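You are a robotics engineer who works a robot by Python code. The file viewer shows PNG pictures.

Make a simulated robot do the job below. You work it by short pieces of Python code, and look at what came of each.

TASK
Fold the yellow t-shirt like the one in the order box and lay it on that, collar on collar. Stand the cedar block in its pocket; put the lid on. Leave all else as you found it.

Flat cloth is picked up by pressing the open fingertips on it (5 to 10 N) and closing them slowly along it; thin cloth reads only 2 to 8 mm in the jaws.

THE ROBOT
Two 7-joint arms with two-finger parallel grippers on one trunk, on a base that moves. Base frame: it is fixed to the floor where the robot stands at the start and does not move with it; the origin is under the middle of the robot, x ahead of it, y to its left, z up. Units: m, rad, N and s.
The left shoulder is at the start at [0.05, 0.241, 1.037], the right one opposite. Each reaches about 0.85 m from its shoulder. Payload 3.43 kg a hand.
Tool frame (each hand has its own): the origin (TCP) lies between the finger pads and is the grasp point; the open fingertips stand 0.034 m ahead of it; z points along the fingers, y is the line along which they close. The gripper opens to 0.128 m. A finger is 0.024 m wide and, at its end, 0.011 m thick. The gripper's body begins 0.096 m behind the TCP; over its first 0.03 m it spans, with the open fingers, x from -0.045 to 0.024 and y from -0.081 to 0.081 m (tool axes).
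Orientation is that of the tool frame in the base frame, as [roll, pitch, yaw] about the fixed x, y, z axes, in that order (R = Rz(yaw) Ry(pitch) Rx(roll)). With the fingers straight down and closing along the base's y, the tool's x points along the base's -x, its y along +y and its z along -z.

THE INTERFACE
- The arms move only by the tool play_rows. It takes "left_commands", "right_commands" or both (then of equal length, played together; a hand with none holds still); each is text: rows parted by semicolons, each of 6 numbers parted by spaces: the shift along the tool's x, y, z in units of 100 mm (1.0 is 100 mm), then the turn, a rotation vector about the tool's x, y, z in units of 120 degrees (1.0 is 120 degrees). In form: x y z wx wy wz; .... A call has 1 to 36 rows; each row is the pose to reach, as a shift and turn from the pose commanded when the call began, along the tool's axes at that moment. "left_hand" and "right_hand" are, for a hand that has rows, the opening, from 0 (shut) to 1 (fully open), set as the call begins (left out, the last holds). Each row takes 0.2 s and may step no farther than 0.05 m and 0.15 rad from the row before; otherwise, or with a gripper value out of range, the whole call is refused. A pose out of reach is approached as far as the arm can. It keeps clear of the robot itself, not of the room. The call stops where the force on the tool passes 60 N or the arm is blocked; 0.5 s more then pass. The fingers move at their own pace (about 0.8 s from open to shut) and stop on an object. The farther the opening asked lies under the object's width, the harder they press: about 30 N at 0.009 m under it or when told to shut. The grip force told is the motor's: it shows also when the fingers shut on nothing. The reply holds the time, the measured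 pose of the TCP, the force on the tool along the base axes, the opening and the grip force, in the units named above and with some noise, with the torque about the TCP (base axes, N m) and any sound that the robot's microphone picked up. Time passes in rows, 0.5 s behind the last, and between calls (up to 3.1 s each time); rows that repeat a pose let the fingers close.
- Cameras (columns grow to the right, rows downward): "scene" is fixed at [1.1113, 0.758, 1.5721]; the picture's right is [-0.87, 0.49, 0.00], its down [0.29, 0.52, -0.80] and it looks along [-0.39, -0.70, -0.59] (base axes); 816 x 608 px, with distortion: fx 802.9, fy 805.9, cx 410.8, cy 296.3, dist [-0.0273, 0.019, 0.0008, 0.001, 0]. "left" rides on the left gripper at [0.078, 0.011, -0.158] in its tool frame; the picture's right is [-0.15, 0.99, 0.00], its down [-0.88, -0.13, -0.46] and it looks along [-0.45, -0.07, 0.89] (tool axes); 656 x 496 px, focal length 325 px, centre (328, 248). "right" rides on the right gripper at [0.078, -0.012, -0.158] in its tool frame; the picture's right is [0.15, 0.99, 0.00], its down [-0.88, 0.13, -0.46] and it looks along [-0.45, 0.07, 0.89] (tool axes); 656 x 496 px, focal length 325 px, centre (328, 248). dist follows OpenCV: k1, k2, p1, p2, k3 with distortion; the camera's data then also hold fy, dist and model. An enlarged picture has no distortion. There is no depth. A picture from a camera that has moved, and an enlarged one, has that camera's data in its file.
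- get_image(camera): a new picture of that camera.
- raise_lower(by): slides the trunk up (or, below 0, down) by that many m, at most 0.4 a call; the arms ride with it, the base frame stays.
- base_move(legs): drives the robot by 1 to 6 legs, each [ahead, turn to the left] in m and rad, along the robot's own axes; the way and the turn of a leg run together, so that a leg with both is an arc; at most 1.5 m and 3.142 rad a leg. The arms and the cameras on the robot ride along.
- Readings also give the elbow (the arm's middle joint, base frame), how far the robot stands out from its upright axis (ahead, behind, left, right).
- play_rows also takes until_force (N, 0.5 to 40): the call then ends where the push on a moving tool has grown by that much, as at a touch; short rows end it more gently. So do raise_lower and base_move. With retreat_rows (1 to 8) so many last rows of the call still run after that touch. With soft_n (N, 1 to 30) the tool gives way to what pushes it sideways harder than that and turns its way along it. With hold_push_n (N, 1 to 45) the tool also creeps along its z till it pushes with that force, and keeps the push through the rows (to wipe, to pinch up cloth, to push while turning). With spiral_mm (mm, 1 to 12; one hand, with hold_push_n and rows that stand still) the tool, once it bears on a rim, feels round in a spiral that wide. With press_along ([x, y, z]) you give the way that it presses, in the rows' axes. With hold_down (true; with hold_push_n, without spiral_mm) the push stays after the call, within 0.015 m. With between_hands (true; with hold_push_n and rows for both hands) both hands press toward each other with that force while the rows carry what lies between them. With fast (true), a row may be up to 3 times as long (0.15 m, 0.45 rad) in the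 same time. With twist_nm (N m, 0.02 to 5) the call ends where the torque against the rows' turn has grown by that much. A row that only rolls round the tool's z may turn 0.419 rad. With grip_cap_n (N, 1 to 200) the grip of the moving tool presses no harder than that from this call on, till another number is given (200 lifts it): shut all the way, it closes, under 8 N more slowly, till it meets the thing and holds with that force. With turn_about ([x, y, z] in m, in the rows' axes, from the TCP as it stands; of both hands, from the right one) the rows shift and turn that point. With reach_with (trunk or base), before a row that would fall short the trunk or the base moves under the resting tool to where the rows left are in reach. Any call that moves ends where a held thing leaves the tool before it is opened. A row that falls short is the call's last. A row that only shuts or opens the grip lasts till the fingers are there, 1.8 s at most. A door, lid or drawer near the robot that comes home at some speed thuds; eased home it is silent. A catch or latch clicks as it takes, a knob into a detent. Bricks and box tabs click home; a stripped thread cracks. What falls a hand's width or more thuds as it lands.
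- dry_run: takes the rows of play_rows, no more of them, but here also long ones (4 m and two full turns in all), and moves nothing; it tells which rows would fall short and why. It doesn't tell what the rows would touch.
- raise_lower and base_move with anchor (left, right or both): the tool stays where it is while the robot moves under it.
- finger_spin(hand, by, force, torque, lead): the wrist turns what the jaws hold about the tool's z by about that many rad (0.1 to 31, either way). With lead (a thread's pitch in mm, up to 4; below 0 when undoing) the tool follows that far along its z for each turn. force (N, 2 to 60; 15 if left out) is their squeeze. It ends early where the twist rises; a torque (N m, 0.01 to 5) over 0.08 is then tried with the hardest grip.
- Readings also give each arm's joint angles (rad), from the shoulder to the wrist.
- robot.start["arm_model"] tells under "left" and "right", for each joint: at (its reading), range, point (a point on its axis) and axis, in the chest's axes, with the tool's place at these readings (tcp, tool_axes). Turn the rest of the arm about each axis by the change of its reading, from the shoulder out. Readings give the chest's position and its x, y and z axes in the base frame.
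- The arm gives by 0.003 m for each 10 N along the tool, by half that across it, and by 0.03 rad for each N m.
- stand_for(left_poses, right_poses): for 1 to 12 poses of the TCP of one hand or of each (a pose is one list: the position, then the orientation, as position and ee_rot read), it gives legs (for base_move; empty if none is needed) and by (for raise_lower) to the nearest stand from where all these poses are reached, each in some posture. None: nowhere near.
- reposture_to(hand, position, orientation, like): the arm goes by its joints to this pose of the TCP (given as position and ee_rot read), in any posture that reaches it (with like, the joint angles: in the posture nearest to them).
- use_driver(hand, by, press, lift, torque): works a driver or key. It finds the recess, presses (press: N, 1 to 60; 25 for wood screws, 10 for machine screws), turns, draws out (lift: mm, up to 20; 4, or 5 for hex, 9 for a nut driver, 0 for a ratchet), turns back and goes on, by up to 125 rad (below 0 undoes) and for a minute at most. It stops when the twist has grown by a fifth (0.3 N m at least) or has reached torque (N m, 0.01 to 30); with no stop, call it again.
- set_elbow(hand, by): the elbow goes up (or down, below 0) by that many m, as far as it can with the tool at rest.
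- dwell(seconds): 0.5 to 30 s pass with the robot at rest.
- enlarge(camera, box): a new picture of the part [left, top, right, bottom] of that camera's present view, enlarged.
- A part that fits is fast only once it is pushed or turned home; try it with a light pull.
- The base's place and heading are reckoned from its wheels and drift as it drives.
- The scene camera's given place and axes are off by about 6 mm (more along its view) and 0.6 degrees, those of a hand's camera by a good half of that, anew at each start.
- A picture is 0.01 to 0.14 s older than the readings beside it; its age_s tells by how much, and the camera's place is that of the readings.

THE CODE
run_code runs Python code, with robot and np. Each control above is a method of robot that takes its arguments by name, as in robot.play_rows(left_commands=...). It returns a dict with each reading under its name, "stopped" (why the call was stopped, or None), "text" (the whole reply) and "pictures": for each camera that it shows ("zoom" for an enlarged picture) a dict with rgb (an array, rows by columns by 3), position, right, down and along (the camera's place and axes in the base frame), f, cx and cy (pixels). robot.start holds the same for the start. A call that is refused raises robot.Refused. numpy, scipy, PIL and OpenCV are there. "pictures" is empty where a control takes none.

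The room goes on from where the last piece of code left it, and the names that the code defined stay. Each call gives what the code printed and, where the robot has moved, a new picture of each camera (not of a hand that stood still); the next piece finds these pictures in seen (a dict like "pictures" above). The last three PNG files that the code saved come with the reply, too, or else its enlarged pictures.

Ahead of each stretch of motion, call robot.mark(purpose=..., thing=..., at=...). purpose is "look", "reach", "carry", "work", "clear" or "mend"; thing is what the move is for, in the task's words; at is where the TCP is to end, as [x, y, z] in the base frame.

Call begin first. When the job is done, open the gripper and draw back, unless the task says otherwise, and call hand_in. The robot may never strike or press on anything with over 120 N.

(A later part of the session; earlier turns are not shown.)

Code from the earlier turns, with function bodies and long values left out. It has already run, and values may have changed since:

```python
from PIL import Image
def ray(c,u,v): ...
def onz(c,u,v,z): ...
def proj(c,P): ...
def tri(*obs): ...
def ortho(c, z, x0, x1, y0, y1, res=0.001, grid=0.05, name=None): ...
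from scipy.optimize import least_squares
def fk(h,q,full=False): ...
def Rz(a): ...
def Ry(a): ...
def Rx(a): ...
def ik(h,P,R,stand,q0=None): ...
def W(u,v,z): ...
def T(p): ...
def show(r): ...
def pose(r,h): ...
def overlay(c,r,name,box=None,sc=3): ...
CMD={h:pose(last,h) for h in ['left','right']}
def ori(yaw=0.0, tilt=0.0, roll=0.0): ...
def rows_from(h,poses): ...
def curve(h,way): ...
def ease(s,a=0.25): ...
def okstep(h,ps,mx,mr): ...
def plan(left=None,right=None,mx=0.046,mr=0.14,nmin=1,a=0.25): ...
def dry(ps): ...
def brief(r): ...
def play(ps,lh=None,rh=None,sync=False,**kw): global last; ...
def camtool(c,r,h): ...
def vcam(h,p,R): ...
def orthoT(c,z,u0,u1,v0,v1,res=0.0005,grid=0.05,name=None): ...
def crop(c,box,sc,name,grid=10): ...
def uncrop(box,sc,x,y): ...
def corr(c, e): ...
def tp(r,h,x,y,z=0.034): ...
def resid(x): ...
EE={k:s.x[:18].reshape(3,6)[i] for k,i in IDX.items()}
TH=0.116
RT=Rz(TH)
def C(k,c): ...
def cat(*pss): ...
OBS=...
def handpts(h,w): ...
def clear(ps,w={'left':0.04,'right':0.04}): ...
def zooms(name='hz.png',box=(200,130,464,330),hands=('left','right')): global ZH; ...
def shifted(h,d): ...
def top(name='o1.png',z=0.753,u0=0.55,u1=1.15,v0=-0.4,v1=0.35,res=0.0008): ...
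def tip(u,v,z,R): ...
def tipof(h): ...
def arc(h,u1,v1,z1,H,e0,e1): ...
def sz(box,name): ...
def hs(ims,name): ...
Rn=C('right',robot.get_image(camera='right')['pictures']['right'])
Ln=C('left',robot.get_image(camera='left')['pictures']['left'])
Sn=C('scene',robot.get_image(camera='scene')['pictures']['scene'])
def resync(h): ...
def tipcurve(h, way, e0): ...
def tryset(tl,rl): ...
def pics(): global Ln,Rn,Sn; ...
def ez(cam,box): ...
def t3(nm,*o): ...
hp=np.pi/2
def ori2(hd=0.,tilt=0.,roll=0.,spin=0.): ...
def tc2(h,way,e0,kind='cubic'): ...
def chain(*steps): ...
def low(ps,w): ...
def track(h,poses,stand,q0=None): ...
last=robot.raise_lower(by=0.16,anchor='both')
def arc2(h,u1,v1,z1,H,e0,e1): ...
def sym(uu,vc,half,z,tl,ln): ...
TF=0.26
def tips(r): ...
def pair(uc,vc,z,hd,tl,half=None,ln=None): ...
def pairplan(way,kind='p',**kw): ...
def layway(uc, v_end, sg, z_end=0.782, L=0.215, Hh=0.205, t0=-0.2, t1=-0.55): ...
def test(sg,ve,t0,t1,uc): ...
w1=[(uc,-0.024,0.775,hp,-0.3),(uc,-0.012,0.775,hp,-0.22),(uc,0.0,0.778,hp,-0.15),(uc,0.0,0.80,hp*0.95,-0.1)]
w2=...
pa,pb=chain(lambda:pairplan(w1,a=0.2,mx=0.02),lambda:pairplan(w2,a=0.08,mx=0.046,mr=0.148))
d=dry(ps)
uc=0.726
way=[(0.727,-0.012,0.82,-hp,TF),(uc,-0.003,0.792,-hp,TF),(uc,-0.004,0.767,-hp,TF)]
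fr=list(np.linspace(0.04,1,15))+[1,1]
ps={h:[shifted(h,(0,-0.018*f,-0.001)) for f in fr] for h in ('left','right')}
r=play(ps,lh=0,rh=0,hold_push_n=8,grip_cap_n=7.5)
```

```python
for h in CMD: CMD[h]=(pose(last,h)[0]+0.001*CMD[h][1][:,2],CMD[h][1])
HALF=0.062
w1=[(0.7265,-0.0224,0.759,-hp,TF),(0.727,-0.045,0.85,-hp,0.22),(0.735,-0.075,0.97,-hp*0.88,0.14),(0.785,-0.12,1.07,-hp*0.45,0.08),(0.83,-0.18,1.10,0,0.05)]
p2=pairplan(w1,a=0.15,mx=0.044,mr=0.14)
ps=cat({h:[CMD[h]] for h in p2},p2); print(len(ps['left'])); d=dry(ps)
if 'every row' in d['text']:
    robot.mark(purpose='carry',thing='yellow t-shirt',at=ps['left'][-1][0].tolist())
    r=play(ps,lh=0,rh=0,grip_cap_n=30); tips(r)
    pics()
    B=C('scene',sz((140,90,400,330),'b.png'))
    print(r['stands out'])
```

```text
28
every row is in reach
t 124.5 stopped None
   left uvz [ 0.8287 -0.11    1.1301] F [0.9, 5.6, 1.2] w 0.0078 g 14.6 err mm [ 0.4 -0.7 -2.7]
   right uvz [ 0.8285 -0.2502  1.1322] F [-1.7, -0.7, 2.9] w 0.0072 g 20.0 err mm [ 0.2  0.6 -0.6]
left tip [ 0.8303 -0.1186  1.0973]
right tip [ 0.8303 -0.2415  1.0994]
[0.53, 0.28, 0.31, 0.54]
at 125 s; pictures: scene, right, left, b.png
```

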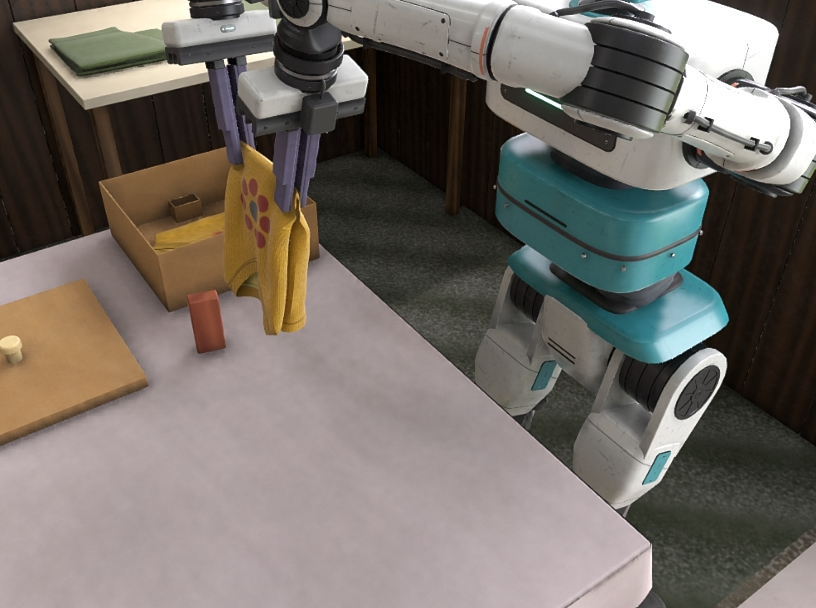

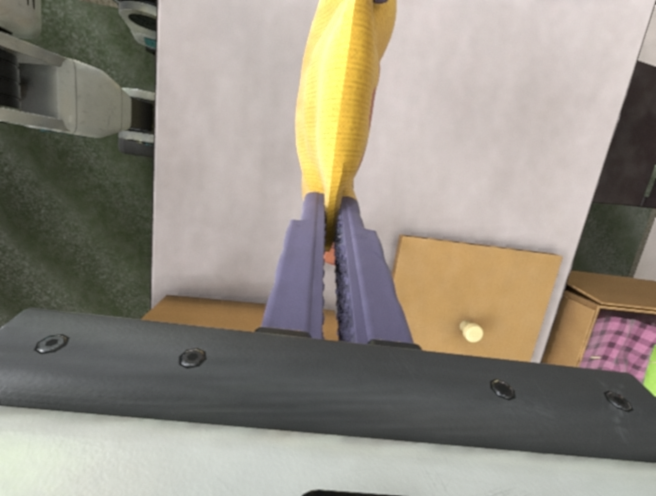

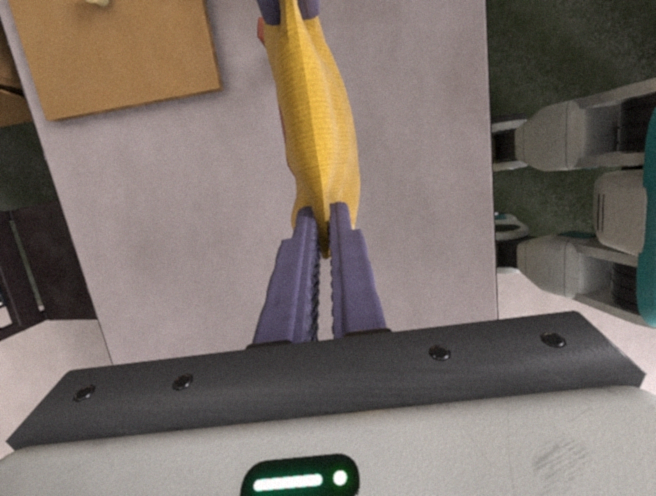

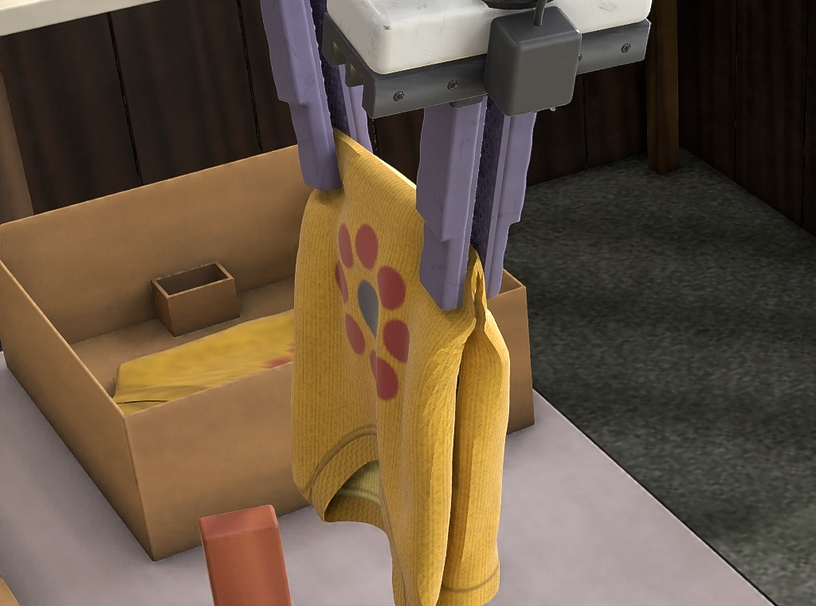

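```python
pics()
o,dv=ray(Sn,271,334); o=T(o); dv=T(dv); print('collar tip',o+dv*(-0.128-o[1])/dv[1])
def drive(p,legs):
    x,y,h=p
    for d,t in legs:
        c=d*np.sinc(t/2/np.pi); x+=c*np.cos(h+t/2); y+=c*np.sin(h+t/2); h+=t
    return x,y,h
bx,by,bh=last['robot x, y, heading']; b=T([bx,by,0]); p0=(b[0],b[1],bh-TH)
legs=[[-0.13,-1.55],[0.38,0.0],[0.155,1.553]]
print(p0,[np.round(drive(p0,legs[:k]),3) for k in (1,2,3)])
robot.mark(purpose='carry',thing='yellow t-shirt',at=W(0.85,-0.52,1.13).tolist())
last=robot.base_move(legs=legs); print(last['text'])
for h in CMD: resync(h)
tips(last)
```

```text
collar tip [ 0.8684 -0.128   0.91  ]
(np.float64(0.36177887065251013), np.float64(-0.01859727801035108), -0.0040000000000000036) [array([ 0.278,  0.064, -1.554]), array([ 0.285, -0.316, -1.554]), array([ 0.384, -0.414, -0.001])]
time_s: 135.5
left_position: [0.8982, -0.3825, 1.1305]
left_ee_rot: [-3.093, -0.258, -1.417]
left_contact_force: [2.3, 3.9, 1.8]
left_wrist_torque: [-0.83, 0.38, -0.35]
left_grip_width: 0.0078
left_grip_force: 14.9
left_joint angles: [2.035, 0.08, -1.688, 1.288, -1.056, 1.372, -0.379]
left_elbow: [0.71, -0.076, 1.331]
right_position: [0.9217, -0.5215, 1.1323]
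right_ee_rot: [3.089, -0.26, 1.749]
right_contact_force: [-1.1, -2.2, 2.1]
right_wrist_torque: [0.52, 0.21, -0.02]
right_grip_width: 0.007
right_grip_force: 19.3
right_joint angles: [1.737, 0.894, -1.267, 1.655, -1.272, 1.766, -0.731]
right_elbow: [0.749, -0.796, 1.235]
trunk travel left (down, up): [-0.366, 0.035]
robot x, y, heading: [0.4229, -0.3721, 0.159]
stands out: [0.53, 0.28, 0.31, 0.54]
chest position: [0.4236, -0.3711, 1.1944]
chest axes: [[0.9877, 0.1561, 0.0003], [-0.1561, 0.9877, 0.0001], [-0.0003, -0.0002, 1.0]]
left tip [ 0.8499 -0.4925  1.0977]
right tip [ 0.8564 -0.6158  1.0995]
at 136 s; pictures: scene, right, left
```

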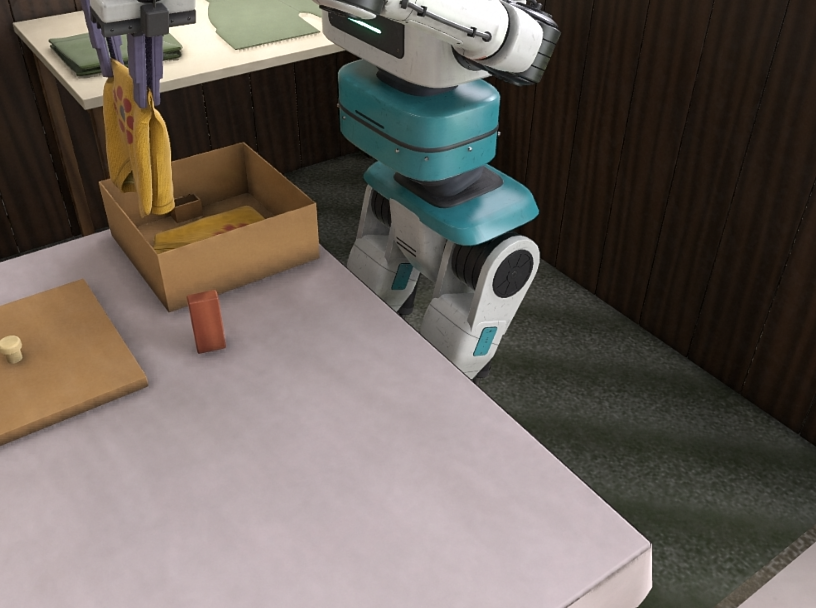

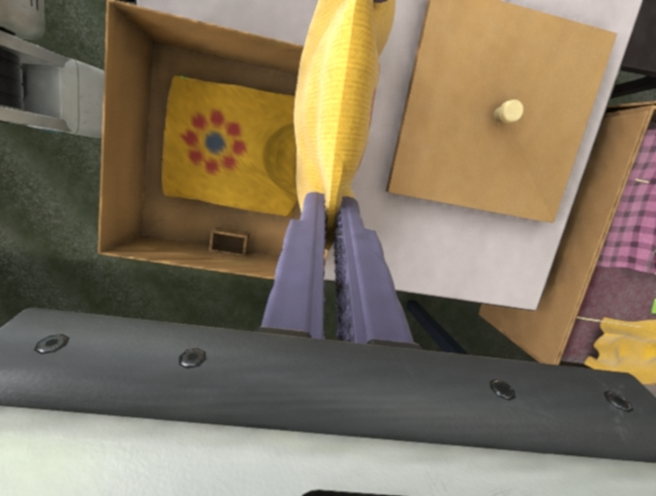

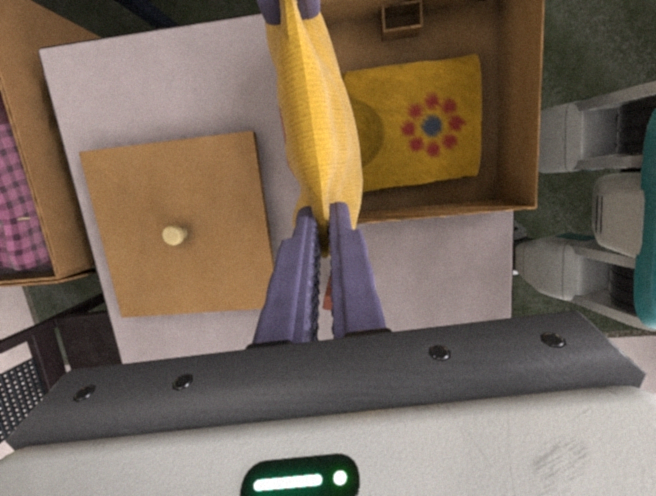

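```python
pics()
Ra=ez('right',(70,0,330,280)); Rb=ez('right',(370,0,640,240)); La=ez('left',(340,0,600,230)); Lb=ez('left',(50,110,310,330))
hs([Ra['rgb'],Rb['rgb']],'a.png'); hs([La['rgb'],Lb['rgb']],'b.png')
Sf=ez('scene',(80,30,200,130)); Image.fromarray(Sf['rgb']).save('c.png')
r3=last
```

```text
at 138 s; pictures: a.png, b.png, c.png
```

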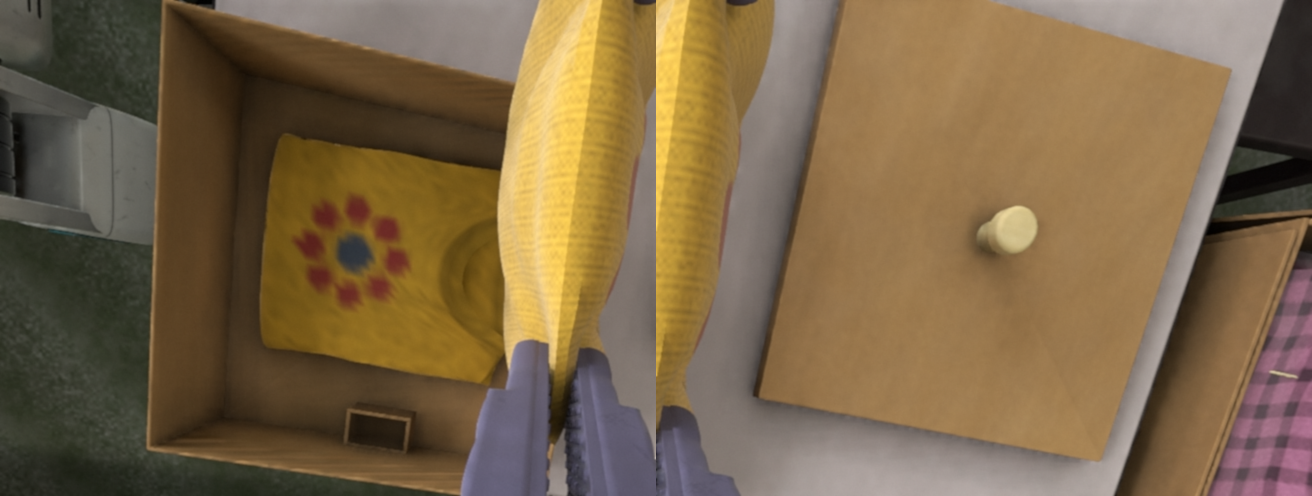

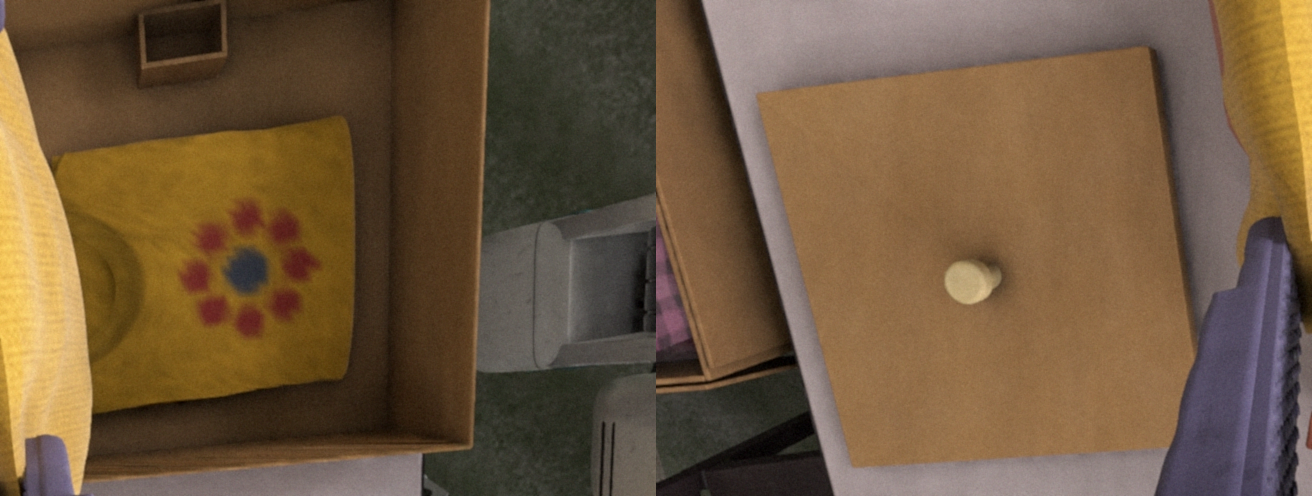

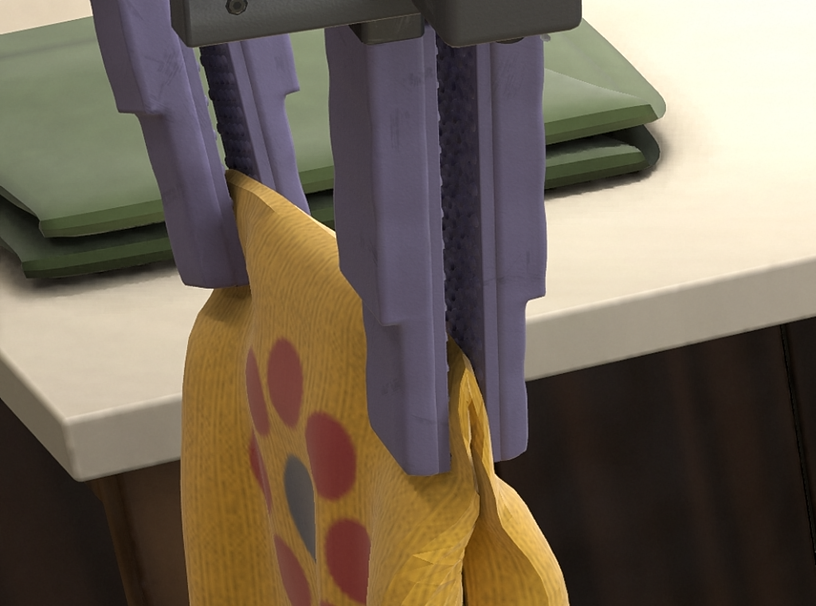

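```python
O=[('rimNR',Ra,147,449,0.8645,(0.6145,-0.7435)),('rimNL',Ra,163,1,0.8645,(0.6144,-0.4572)),('rimNL',La,473,447,0.8645,(0.6144,-0.4572)),
('pkNI',Ra,347,408,0.7892,(0.7322,-0.7079)),('pkFI',Ra,411,416,0.7892,(0.7854,-0.7084)),('pkNI',La,226,56,0.7892,(0.7322,-0.7079)),('pkFI',La,139,68,0.7892,(0.7854,-0.7084)),
('lidN-',Rb,759-656,398,0.7697,(0.9946,-0.6045)),('lidN-',Lb,1149-656,46,0.7697,(0.9946,-0.6045))]
A_=[];B_=[]
for n,c,u,v,z,k in O:
    p=onz(c,u,v,z); A_.append(k); B_.append(p[:2]); print(n,T(p)[:2],(T(p)[:2]-k).round(4))
A_=np.array(A_);B_=np.array(B_)
def fit2(x): return (A_@Rz(x[2])[:2,:2].T+x[:2]-B_).ravel()
s=least_squares(fit2,[0,0,TH]); print(s.x,s.fun.round(4))
def TT(p): return Rz(-s.x[2])@(np.array(p)-[s.x[0],s.x[1],0])
for n,o in {'lidF-':[(Rb,1102-656,460),(Lb,757-656,93)],'lidF+':[(Rb,1231-656,70),(Lb,853-656,466)],'lidN-':[(Rb,759-656,398),(Lb,1149-656,46)],'knob top':[(Rb,1016-656,229),(Lb,967-656,283)],'rimNL':[(Ra,163,1),(La,473,447)]}.items():
    p,e=tri(*o); print(n,TT(p),e,[TT(onz(c,u,v,0.7697)) for c,u,v in o] if n.startswith('lid') else '')
print('base',TT([*r3['robot x, y, heading'][:2],0]),r3['robot x, y, heading'][2]-s.x[2])
```

```text
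rimNR [ 0.6014 -0.7432] [-0.0131  0.0003]
rimNL [ 0.5988 -0.4549] [-0.0156  0.0023]
rimNL [ 0.603  -0.4573] [-0.0114 -0.0001]
pkNI [ 0.7185 -0.7054] [-0.0137  0.0025]
pkFI [ 0.7726 -0.7029] [-0.0128  0.0055]
pkNI [ 0.7232 -0.7081] [-0.009  -0.0002]
pkFI [ 0.7779 -0.7081] [-0.0075  0.0003]
lidN- [ 0.982  -0.5992] [-0.0126  0.0053]
lidN- [ 0.9844 -0.6014] [-0.0102  0.0031]
[-0.0166 -0.0065  0.1247] [ 0.0022  0.0008  0.0025 -0.0012 -0.0019  0.0007  0.0026 -0.0004  0.002  -0.003  -0.0024  0.0018 -0.0038  0.0016  0.0007 -0.0011 -0.0019  0.0008]
lidF- [ 1.271  -0.6014  0.7984] [0.0013, 0.0013] [array([ 1.2939, -0.6016,  0.7697]), array([ 1.2974, -0.606 ,  0.7697])]
lidF+ [ 1.2756 -0.3165  0.7921] [0.0011, 0.0011] [array([ 1.2934, -0.3043,  0.7697]), array([ 1.2963, -0.3071,  0.7697])]
lidN- [ 0.9906 -0.6031  0.7858] [0.001, 0.001] [array([ 0.994 , -0.6033,  0.7697]), array([ 0.9964, -0.6056,  0.7697])]
knob top [ 1.1358 -0.457   0.8157] [0.0009, 0.0009] 
rimNL [ 0.6216 -0.4604  0.8785] [0.0017, 0.0017] 
base [ 0.3906 -0.4174  0.    ] 0.03431513095991723
at 138 s; pictures: none, as the robot has not moved
```

```python
RT_old=RT.copy()
def setframe(x):
    global TH,RT,OFF
    TH=x[2]; RT=Rz(TH); OFF=np.array([x[0],x[1],0.])
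setframe(s.x)
def W(u,v,z): return RT@np.array([u,v,z],float)+OFF
def T(p): return RT.T@(np.array(p,float)-OFF)
def C(k,c):
    d=corr(c,EE[k])
    if k=='scene':
        M=RT@RT_old.T; d['position']=M@d['position']+OFF
        for a in ('right','down','along'): d[a]=M@d[a]
    return d
def orthoT(c,z,u0,u1,v0,v1,res=0.0005,grid=0.05,name=None):
    c2=dict(c); c2['position']=T(c['position'])
    for k in ['right','down','along']: c2[k]=RT.T@np.array(c[k])
    return ortho(c2,z,u0,u1,v0,v1,res,grid,name)
def brief(r):
    print('t',r.get('time_s'),'stopped',r.get('stopped'))
    for h in ['left','right']:
        print('  ',h,'uvz',T(r[h+'_position']),'F',r[h+'_contact_force'],'w',r[h+'_grip_width'],'g',r[h+'_grip_force'],'err mm',(1000*RT.T@(np.array(r[h+'_position'])-CMD[h][0])).round(1))
def clear(ps,w={'left':0.04,'right':0.04}):
    for h,pp in ps.items():
        q=handpts(h,w[h]); res={}
        full=[CMD[h]]+pp
        full=full+[((a[0]+b[0])/2,b[1]) for a,b in zip(full,full[1:])]
        for p,R in full:
            X=(p+q@R.T-OFF)@RT
            for n,b in OBS.items():
                b=np.array(b); d=np.linalg.norm(np.maximum(0,np.maximum(b[:,0]-X,X-b[:,1])),axis=1).min()
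                res[n]=min(res.get(n,9),d)
        print(h,{k:round(float(v),3) for k,v in res.items() if v<0.08})
tips(last)
a,b=tipof('left'),tipof('right'); m=(a+b)/2; hd0=np.arctan2(-(a-b)[0],(a-b)[1]); print(m,hd0)
Sn=C('scene',robot.get_image(camera='scene')['pictures']['scene'])
# where the hanging ends are, from the scene picture
for nm,(u,v),vv in [('collar L',(143,217),m[1]+0.053),('collar R',(121,192),m[1]-0.053),('hem L',(168,212),m[1]+0.08)]:
    o,dv=ray(Sn,u,v); o=T(o); dv=RT.T@dv; print(nm,o+dv*(vv-o[1])/dv[1])
sz((85,130,205,230),'a.png')
VC=-0.582
w1=[(m[0],m[1],1.099,hd0,0.05),(0.852,VC+0.004,1.06,0.01,0.1),(0.848,VC,0.985,0,0.15)]
w2=[(0.848,VC,0.985,0,0.15),(0.846,VC,0.961,0,0.16),(0.82,VC,0.944,0,0.16),(0.777,VC,0.921,0,0.15),(0.74,VC,0.890,0,0.13),(0.712,VC,0.856,0,0.11),(0.694,VC,0.823,0,0.09),(0.686,VC,0.796,0,0.07)]
pa,pb=chain(lambda:pairplan(w1,mx=0.03),lambda:pairplan(w2,a=0.2,mx=0.028))
dry(cat(pa,pb)); clear(cat(pa,pb),{'left':0.008,'right':0.008}); print(len(pa['left']),len(pb['left']))
```

```text
left tip [ 0.8628 -0.4954  1.0977]
right tip [ 0.8683 -0.6189  1.0995]
[ 0.8656 -0.5572  1.0986] 0.044098239164538325
collar L [ 0.9005 -0.5042  0.9092]
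collar R [ 0.9003 -0.6102  0.905 ]
hem L [ 0.8677 -0.4772  0.9207]
every row is in reach
left {'wallN': 0.041, 'wallL': 0.028}
right {'wallN': 0.041, 'wallR': 0.045}
7 16
at 138 s; pictures: scene, a.png
```

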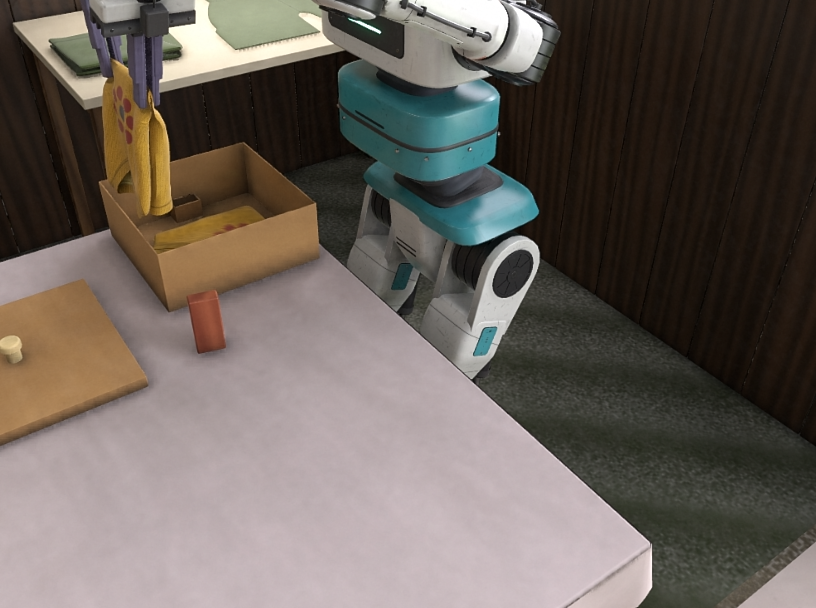

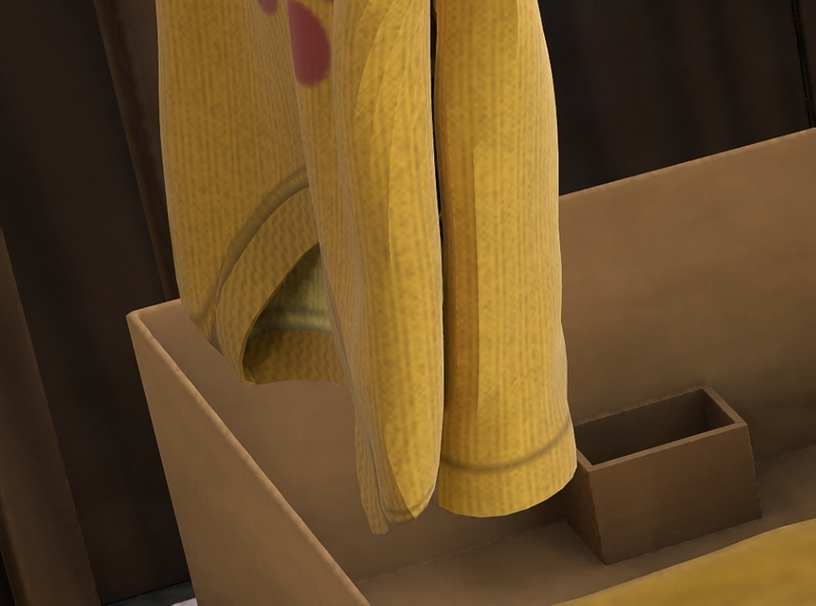

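```python
w1=[(m[0],m[1],1.099,hd0,0.05),(0.838,VC+0.003,1.07,0.005,0.04),(0.834,VC,1.015,0,0.04),(0.834,VC,0.964,0,0.06),(0.811,VC,0.944,0,0.1),(0.773,VC,0.920,0,0.12),(0.738,VC,0.890,0,0.12),(0.711,VC,0.856,0,0.11),(0.694,VC,0.823,0,0.09),(0.686,VC,0.797,0,0.07)]
ps=pairplan(w1,a=0.15,mx=0.028); print(len(ps['left'])); d=dry(ps); clear(ps,{'left':0.008,'right':0.008})
if 'every row' in d['text']:
    robot.mark(purpose='carry',thing='yellow t-shirt',at=ps['left'][-1][0].tolist())
    r=play(ps); tips(r)
    pics()
    hs([orthoT(c,0.79,0.58,0.94,-0.78,-0.42,res=0.0007) for c in (Rn,Ln)],'c.png')
    B=C('scene',sz((90,130,330,310),'b.png'))
```

```text
22
every row is in reach
left {'wallN': 0.041, 'wallL': 0.028}
right {'wallN': 0.041, 'wallR': 0.046}
t 143.4 stopped None
   left uvz [ 0.6844 -0.5114  0.8299] F [2.6, 3.0, 2.6] w 0.0078 g 14.9 err mm [ 0.7 -0.1  0.1]
   right uvz [ 0.6846 -0.6522  0.83  ] F [-1.6, 0.0, 3.4] w 0.007 g 18.8 err mm [0.9 0.5 0.2]
left tip [ 0.6866 -0.5202  0.7971]
right tip [ 0.687  -0.6434  0.7972]
at 143 s; pictures: scene, right, left, c.png, b.png
```

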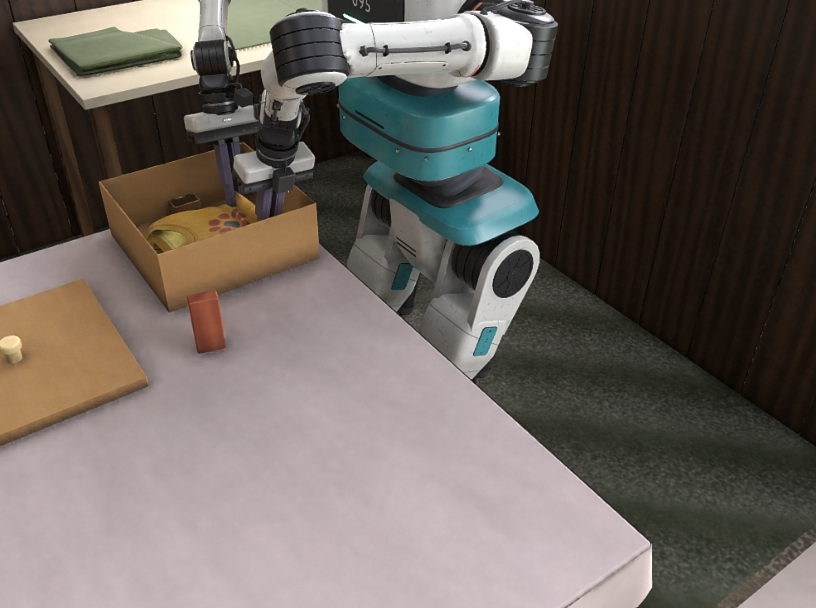

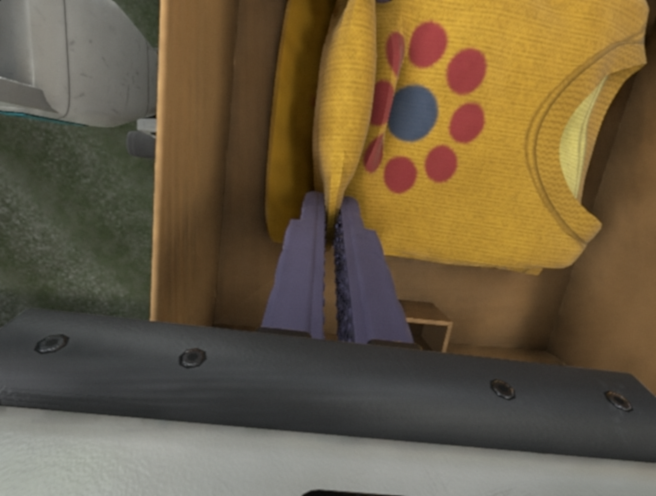

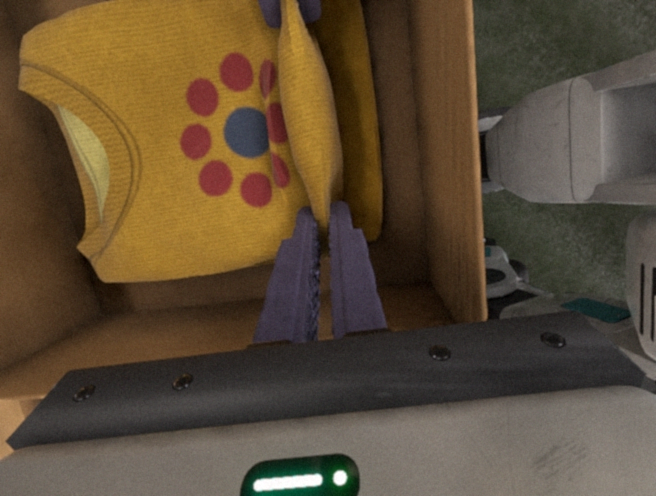

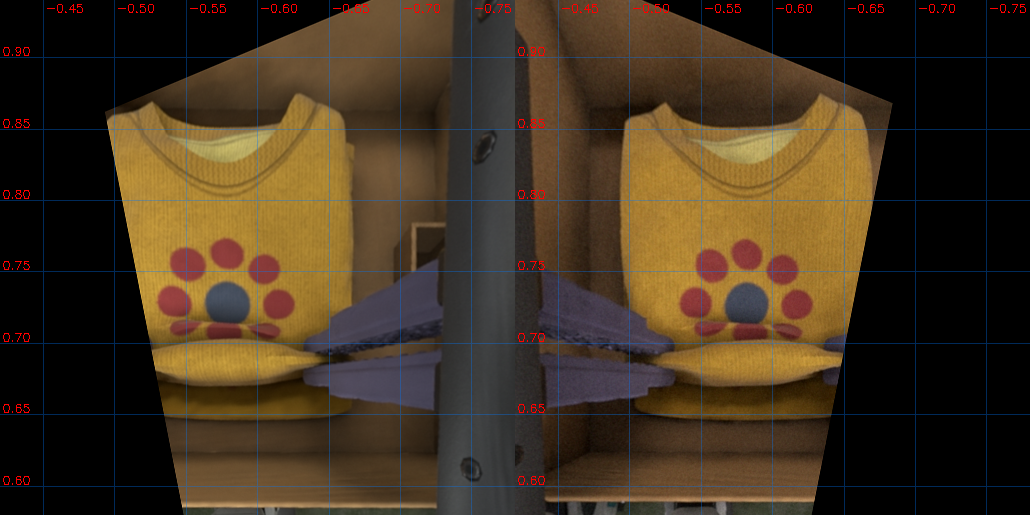

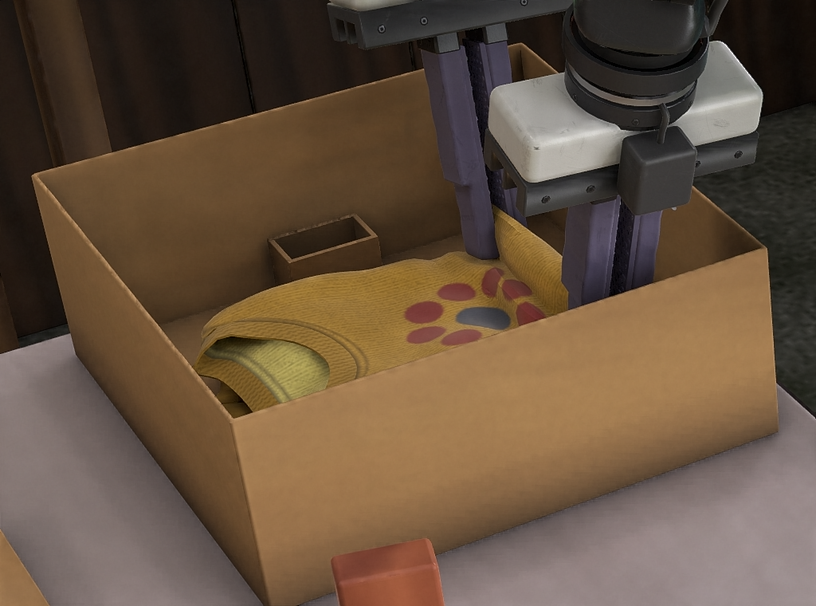

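```python
t3('collar R',(Rn,601,226),(Ln,20,91)); t3('collar L',(Rn,646,65),(Ln,77,247)); t3('collar R scene',(Rn,601,226),(B,196,369))
t3('flower',(Rn,412,112),(Ln,248,132),(B,483,318))
t3('pocket FI',(Rn,452,322),(B,290,262))
print(T(onz(Rn,152,318,0.8645)),T(onz(Rn,160,5,0.8645)),T(onz(Ln,486,318,0.8645)),T(onz(Ln,472,5,0.8645)))
```

```text
collar R [ 0.865  -0.628   0.7988] [0.0002, 0.0002]
collar L [ 0.8759 -0.5243  0.7829] [0.0008, 0.0008]
collar R scene [ 0.871  -0.6275  0.792 ] [0.0014, 0.0014]
flower [ 0.725  -0.5804  0.7967] [0.0007, 0.0009, 0.0004]
pocket FI [ 0.7848 -0.7087  0.7889] [0.0001, 0.0001]
[ 0.6144 -0.6857  0.8645] [ 0.6139 -0.5769  0.8645] [ 0.6144 -0.4792  0.8645] [ 0.6138 -0.5976  0.8645]
at 143 s; pictures: none, as the robot has not moved
```

```python
pa=pairplan([(0.686,VC,0.797,0,0.07),(0.676,VC-0.002,0.796,0,0.04)],nmin=3)
w2=[(0.676,VC-0.002,0.796,0,0.04),(0.666,VC-0.002,0.796,0,0.02),(0.657,VC-0.002,0.799,0,0.0),(0.658,VC-0.002,0.83,0,0.0),(0.675,VC,0.89,0,0.0),(0.72,VC+0.01,0.95,0,0.0)]
sv=dict(CMD); CMD.update({h:p[-1] for h,p in pa.items()})
pb=pairplan(w2,a=0.15,mx=0.04); pb=cat({h:[CMD[h]] for h in pb},pb); clear(pb,{'left':0.02,'right':0.02}); CMD.update(sv)
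d=dry(cat(pa,pb))
if 'every row' in d['text']:
    r=play(pa)
    robot.mark(purpose='clear',thing='yellow t-shirt',at=pb['left'][-1][0].tolist())
    r=play(pb,lh=0.02/0.128,rh=0.02/0.128)
    pics()
    hs([orthoT(c,0.79,0.58,0.94,-0.78,-0.42,res=0.0007) for c in (Rn,Ln)],'c.png')
    B=C('scene',sz((90,130,330,310),'b.png'))
```

```text
left {'wallN': 0.011, 'wallL': 0.03}
right {'wallN': 0.011, 'wallR': 0.046}
every row is in reach
t 144.2 stopped None
   left uvz [ 0.675  -0.5131  0.8289] F [3.0, 4.1, 1.0] w 0.0078 g 14.4 err mm [0.3 0.1 0.1]
   right uvz [ 0.6751 -0.6548  0.8289] F [-0.1, 0.1, 3.4] w 0.007 g 19.1 err mm [ 0.4 -0.1  0.1]
t 147.5 stopped None
   left uvz [ 0.7207 -0.5008  0.9833] F [0.3, 2.1, 0.9] w 0.0198 g 0.1 err mm [0.7 0.5 0.4]
   right uvz [ 0.7201 -0.6428  0.9831] F [-1.2, -0.5, 1.3] w 0.0201 g 0.0 err mm [ 0.1 -0.1  0.2]
at 148 s; pictures: scene, right, left, c.png, b.png
```

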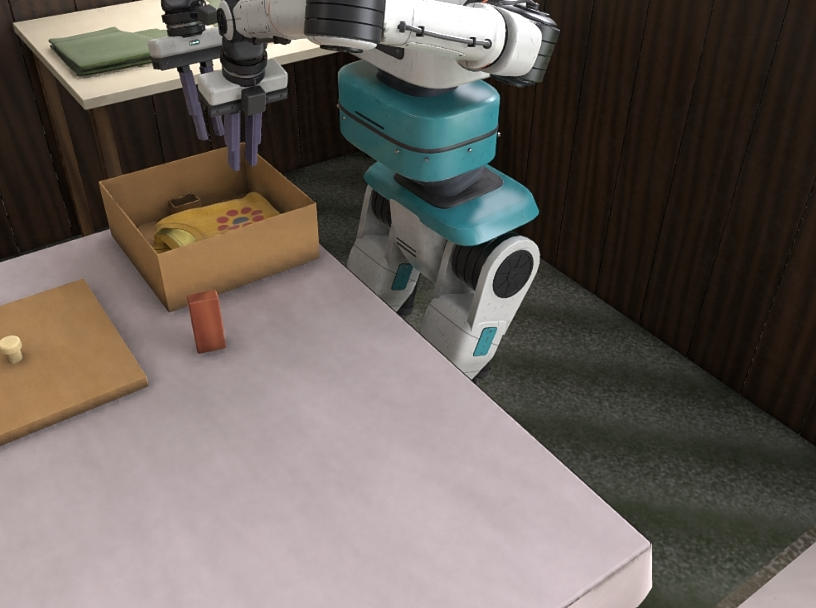

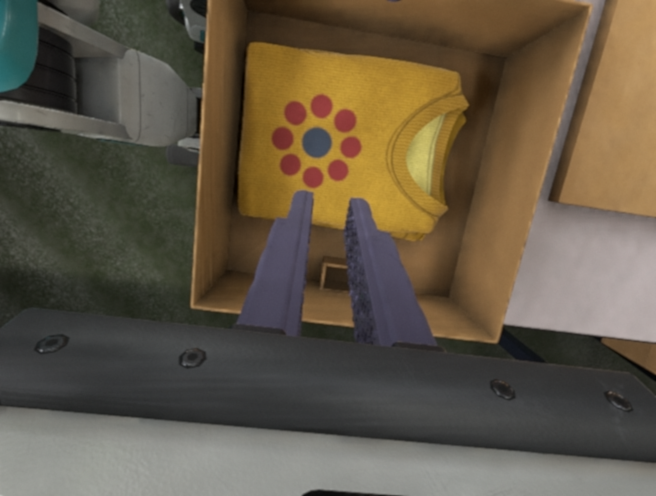

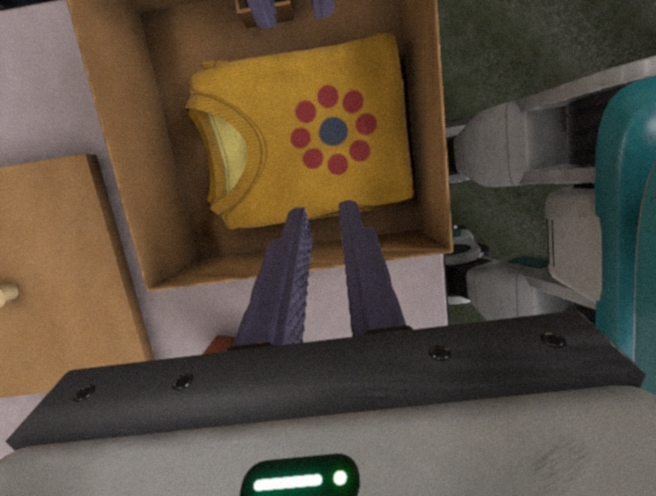

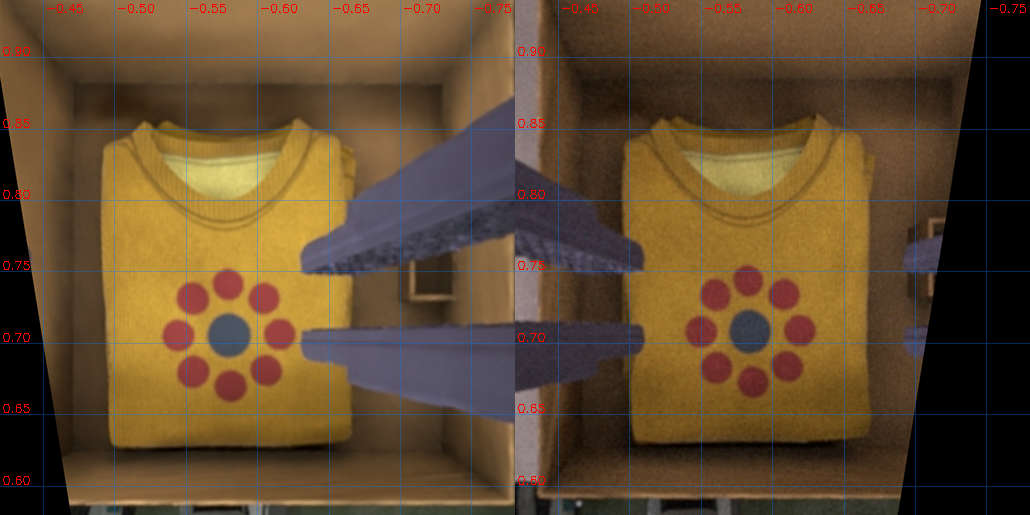

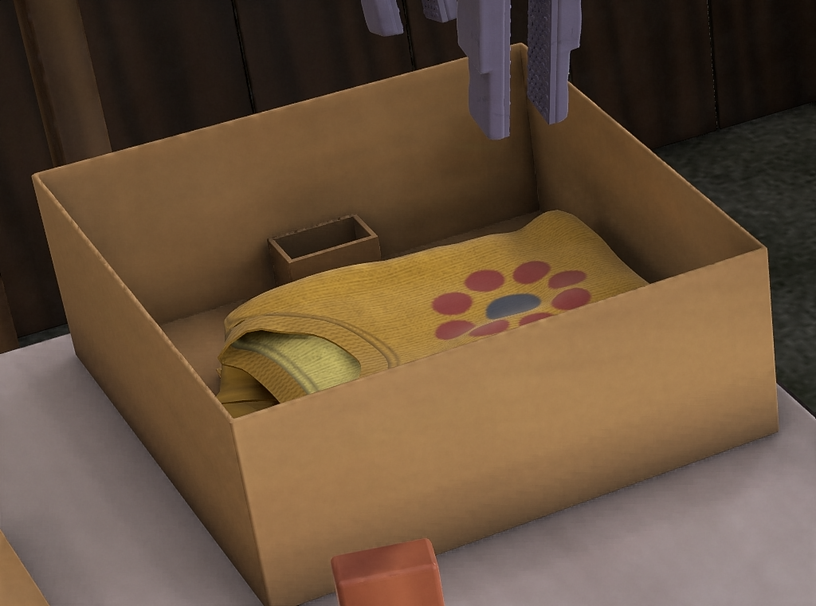

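```python
t3('flower',(Rn,317,143),(Ln,333,131),(B,513,306)); t3('collar R',(Rn,447,210),(Ln,186,108),(B,220,356))
Pz=ez('scene',(160,185,220,230)); Pr=ez('right',(280,230,400,321)); Bz=ez('scene',(160,283,260,358)); Kz=ez('scene',(0,325,60,370))
hs([Pz['rgb'],Pr['rgb']],'a.png'); hs([Bz['rgb'],Kz['rgb']],'b.png')
```

```text
flower [ 0.7069 -0.5822  0.7975] [0.0011, 0.0014, 0.0004]
collar R [ 0.8564 -0.6292  0.7934] [0.0007, 0.0013, 0.0008]
at 148 s; pictures: a.png, b.png
```

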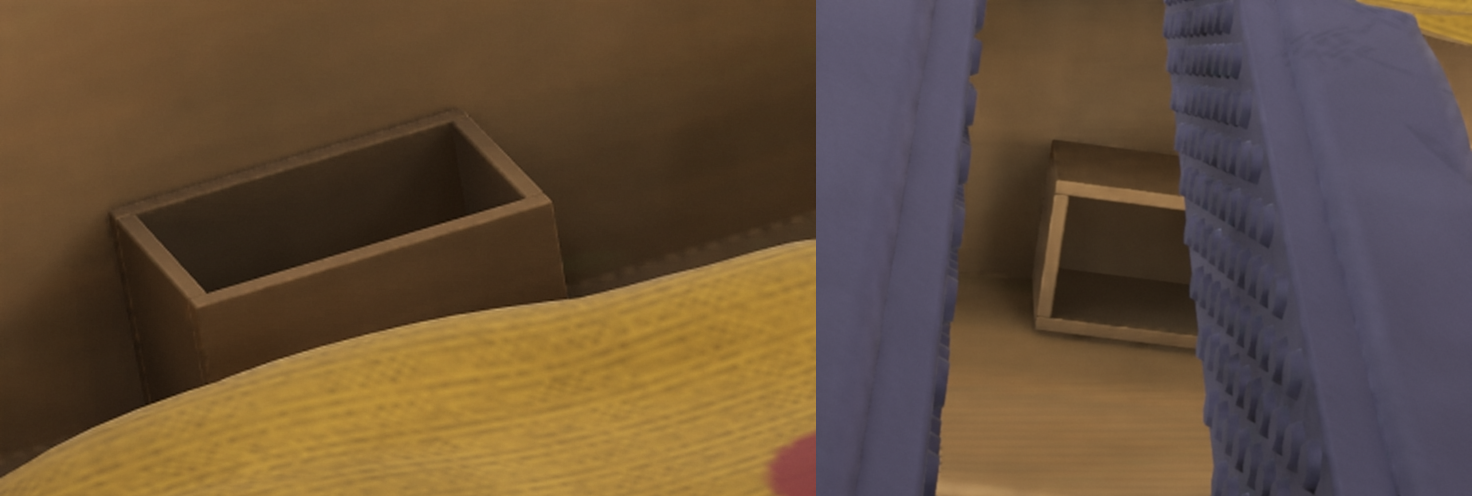

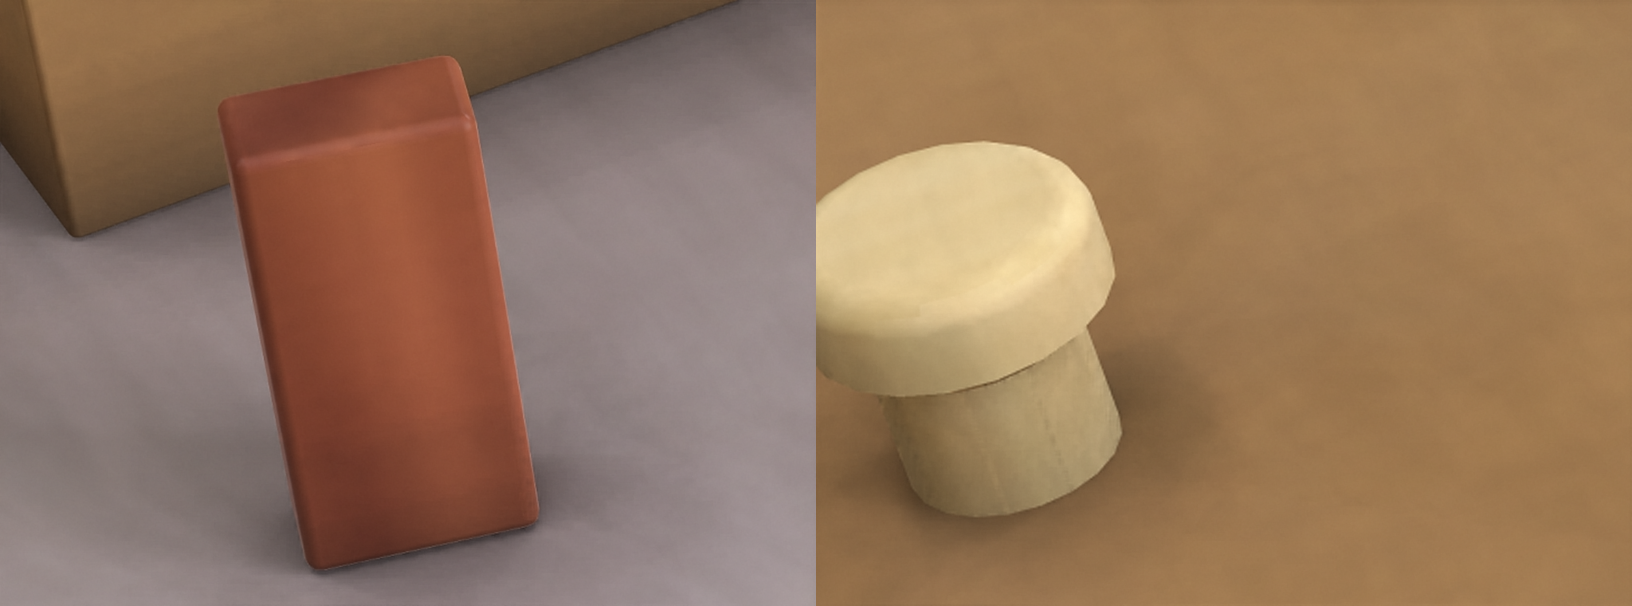

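```python
a=t3('in near +',(Pz,525,198),(Pr,1066-816,195)); b=t3('in near -',(Pz,452,123),(Pr,1052-816,318))
zp=(a[2]+b[2])/2
for z in (0.7892,zp):
    print(z,[T(onz(Pz,u,v,z))[:2] for u,v in [(525,198),(452,123),(206,293),(134,215)]],[T(onz(Pr,u-816,v,z))[:2] for u,v in [(1066,195),(1052,318),(1196,331),(1183,208)]])
print('block top',[T(onz(Bz,u,v,0.8485))[:2] for u,v in [(218,101),(457,54),(475,117),(236,166)]])
print('block foot',[T(onz(Bz,u,v,0.7505))[:2] for u,v in [(311,573),(541,523)]])
o,dv=ray(Kz,950-816,222); o=T(o); dv=RT.T@dv; print('cap top',o+dv*(-0.455-o[1])/dv[1])
print('stem foot',T(onz(Kz,1008-816,445,0.7697)), 'cap dia',300/Kz['f']*np.linalg.norm(W(1.145,-0.455,0.8)-Kz['position'])*0.89,'stem',228/Kz['f']*np.linalg.norm(W(1.145,-0.455,0.78)-Kz['position'])*0.89)
o,dv=ray(Kz,975-816,388); o=T(o); dv=RT.T@dv; print('cap lower front edge',o+dv*(-0.455+0.016-o[1])/dv[1])
```

```text
in near + [ 0.7343 -0.7109  0.789 ] [0.0006, 0.0006]
in near - [ 0.7347 -0.7377  0.789 ] [0.0001, 0.0001]
0.7892 [array([ 0.7349, -0.711 ]), array([ 0.7349, -0.7373]), array([ 0.7831, -0.7109]), array([ 0.7832, -0.7375])] [array([ 0.7338, -0.7105]), array([ 0.7346, -0.7375]), array([ 0.7652, -0.7365]), array([ 0.7583, -0.7101])]
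0.788989634611938 [array([ 0.7348, -0.7114]), array([ 0.7348, -0.7376]), array([ 0.783 , -0.7113]), array([ 0.7831, -0.7379])] [array([ 0.7338, -0.7106]), array([ 0.7346, -0.7376]), array([ 0.7653, -0.7366]), array([ 0.7583, -0.7102])]
block top [array([ 0.9008, -0.3512]), array([ 0.858 , -0.3401]), array([ 0.8635, -0.3199]), array([ 0.9059, -0.3306])]
block foot [array([ 0.9064, -0.3302]), array([ 0.8637, -0.319 ])]
cap top [ 1.1442 -0.455   0.8017]
stem foot [ 1.1465 -0.4558  0.7697] cap dia 0.033084624349527476 stem 0.025365350776688583
cap lower front edge [ 1.1484 -0.439   0.7909]
at 148 s; pictures: none, as the robot has not moved
```

```python
BK=np.array([0.882,-0.3353]); BA=-0.253; PK=np.array([0.7589,-0.7241]); KN=np.array([1.1455,-0.455]); BOX=np.array([0.7585,-0.6001])
bx,by,bh=last['robot x, y, heading']
def knobpose(c,z,hd,t,d=0.017,spin=np.pi):
    R=ori2(hd,t,0,spin); return (W(c[0],c[1],z)+(d-0.034)*R[:,2],R)
for h,hds,sp in (('left',(-0.36,-0.2),np.pi),('right',(0.28,0.5),-np.pi)):
  for zc in (1.194,1.10,1.04):
    for hd in hds:
      for t in (0.75,0.9,1.0):
        q=np.array(last[h+'_joint angles']); q[6]+= (0.0); out=[]
        for P in (knobpose(KN,0.796,hd,t,spin=sp),knobpose(KN-[0.1,0.03],0.93,hd,t,spin=sp),knobpose(BOX,0.93,hd,t,spin=sp),knobpose(BOX,0.893,hd,t,spin=sp)):
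            q,e=ik(h,*P,(bx,by,bh,zc),q); out.append((round(float(e),3),round(float(q[1]),2),round(float(q[3]),2)))
        if max(o[0] for o in out)<0.002: print(h,zc,hd,t,out)
```

```text
left 1.194 -0.36 1.0 [(0.001, -0.33, 0.1), (0.0, 0.14, 1.4), (0.0, -0.29, 1.87), (0.0, -0.33, 1.81)]
left 1.1 -0.36 0.75 [(0.0, -0.22, 0.41), (0.0, 0.01, 1.26), (0.0, -0.33, 1.84), (0.0, -0.37, 1.84)]
left 1.1 -0.36 0.9 [(0.0, -0.08, 0.7), (0.0, 0.11, 1.41), (0.0, -0.32, 1.92), (0.0, -0.35, 1.91)]
left 1.1 -0.36 1.0 [(0.0, -0.01, 0.79), (0.0, 0.18, 1.48), (0.0, -0.3, 1.96), (0.0, -0.3, 1.93)]
left 1.1 -0.2 0.75 [(0.0, -0.31, 0.32), (0.0, -0.08, 1.22), (0.0, -0.38, 1.75), (0.0, -0.38, 1.75)]
left 1.1 -0.2 0.9 [(0.0, -0.17, 0.65), (0.0, 0.01, 1.36), (0.001, -0.38, 1.82), (0.0, -0.38, 1.8)]
left 1.04 -0.36 0.75 [(0.0, -0.16, 0.57), (0.0, 0.01, 1.23), (0.0, -0.28, 1.82), (0.0, -0.33, 1.84)]
left 1.04 -0.36 0.9 [(0.0, -0.04, 0.83), (0.0, 0.11, 1.4), (0.0, -0.28, 1.91), (0.0, -0.32, 1.92)]
left 1.04 -0.36 1.0 [(0.0, 0.04, 0.93), (0.0, 0.17, 1.48), (0.0, -0.29, 1.96), (0.0, -0.31, 1.96)]
left 1.04 -0.2 0.75 [(0.0, -0.24, 0.52), (0.0, -0.07, 1.19), (0.0, -0.37, 1.72), (0.0, -0.38, 1.74)]
at 148 s; pictures: none, as the robot has not moved
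```

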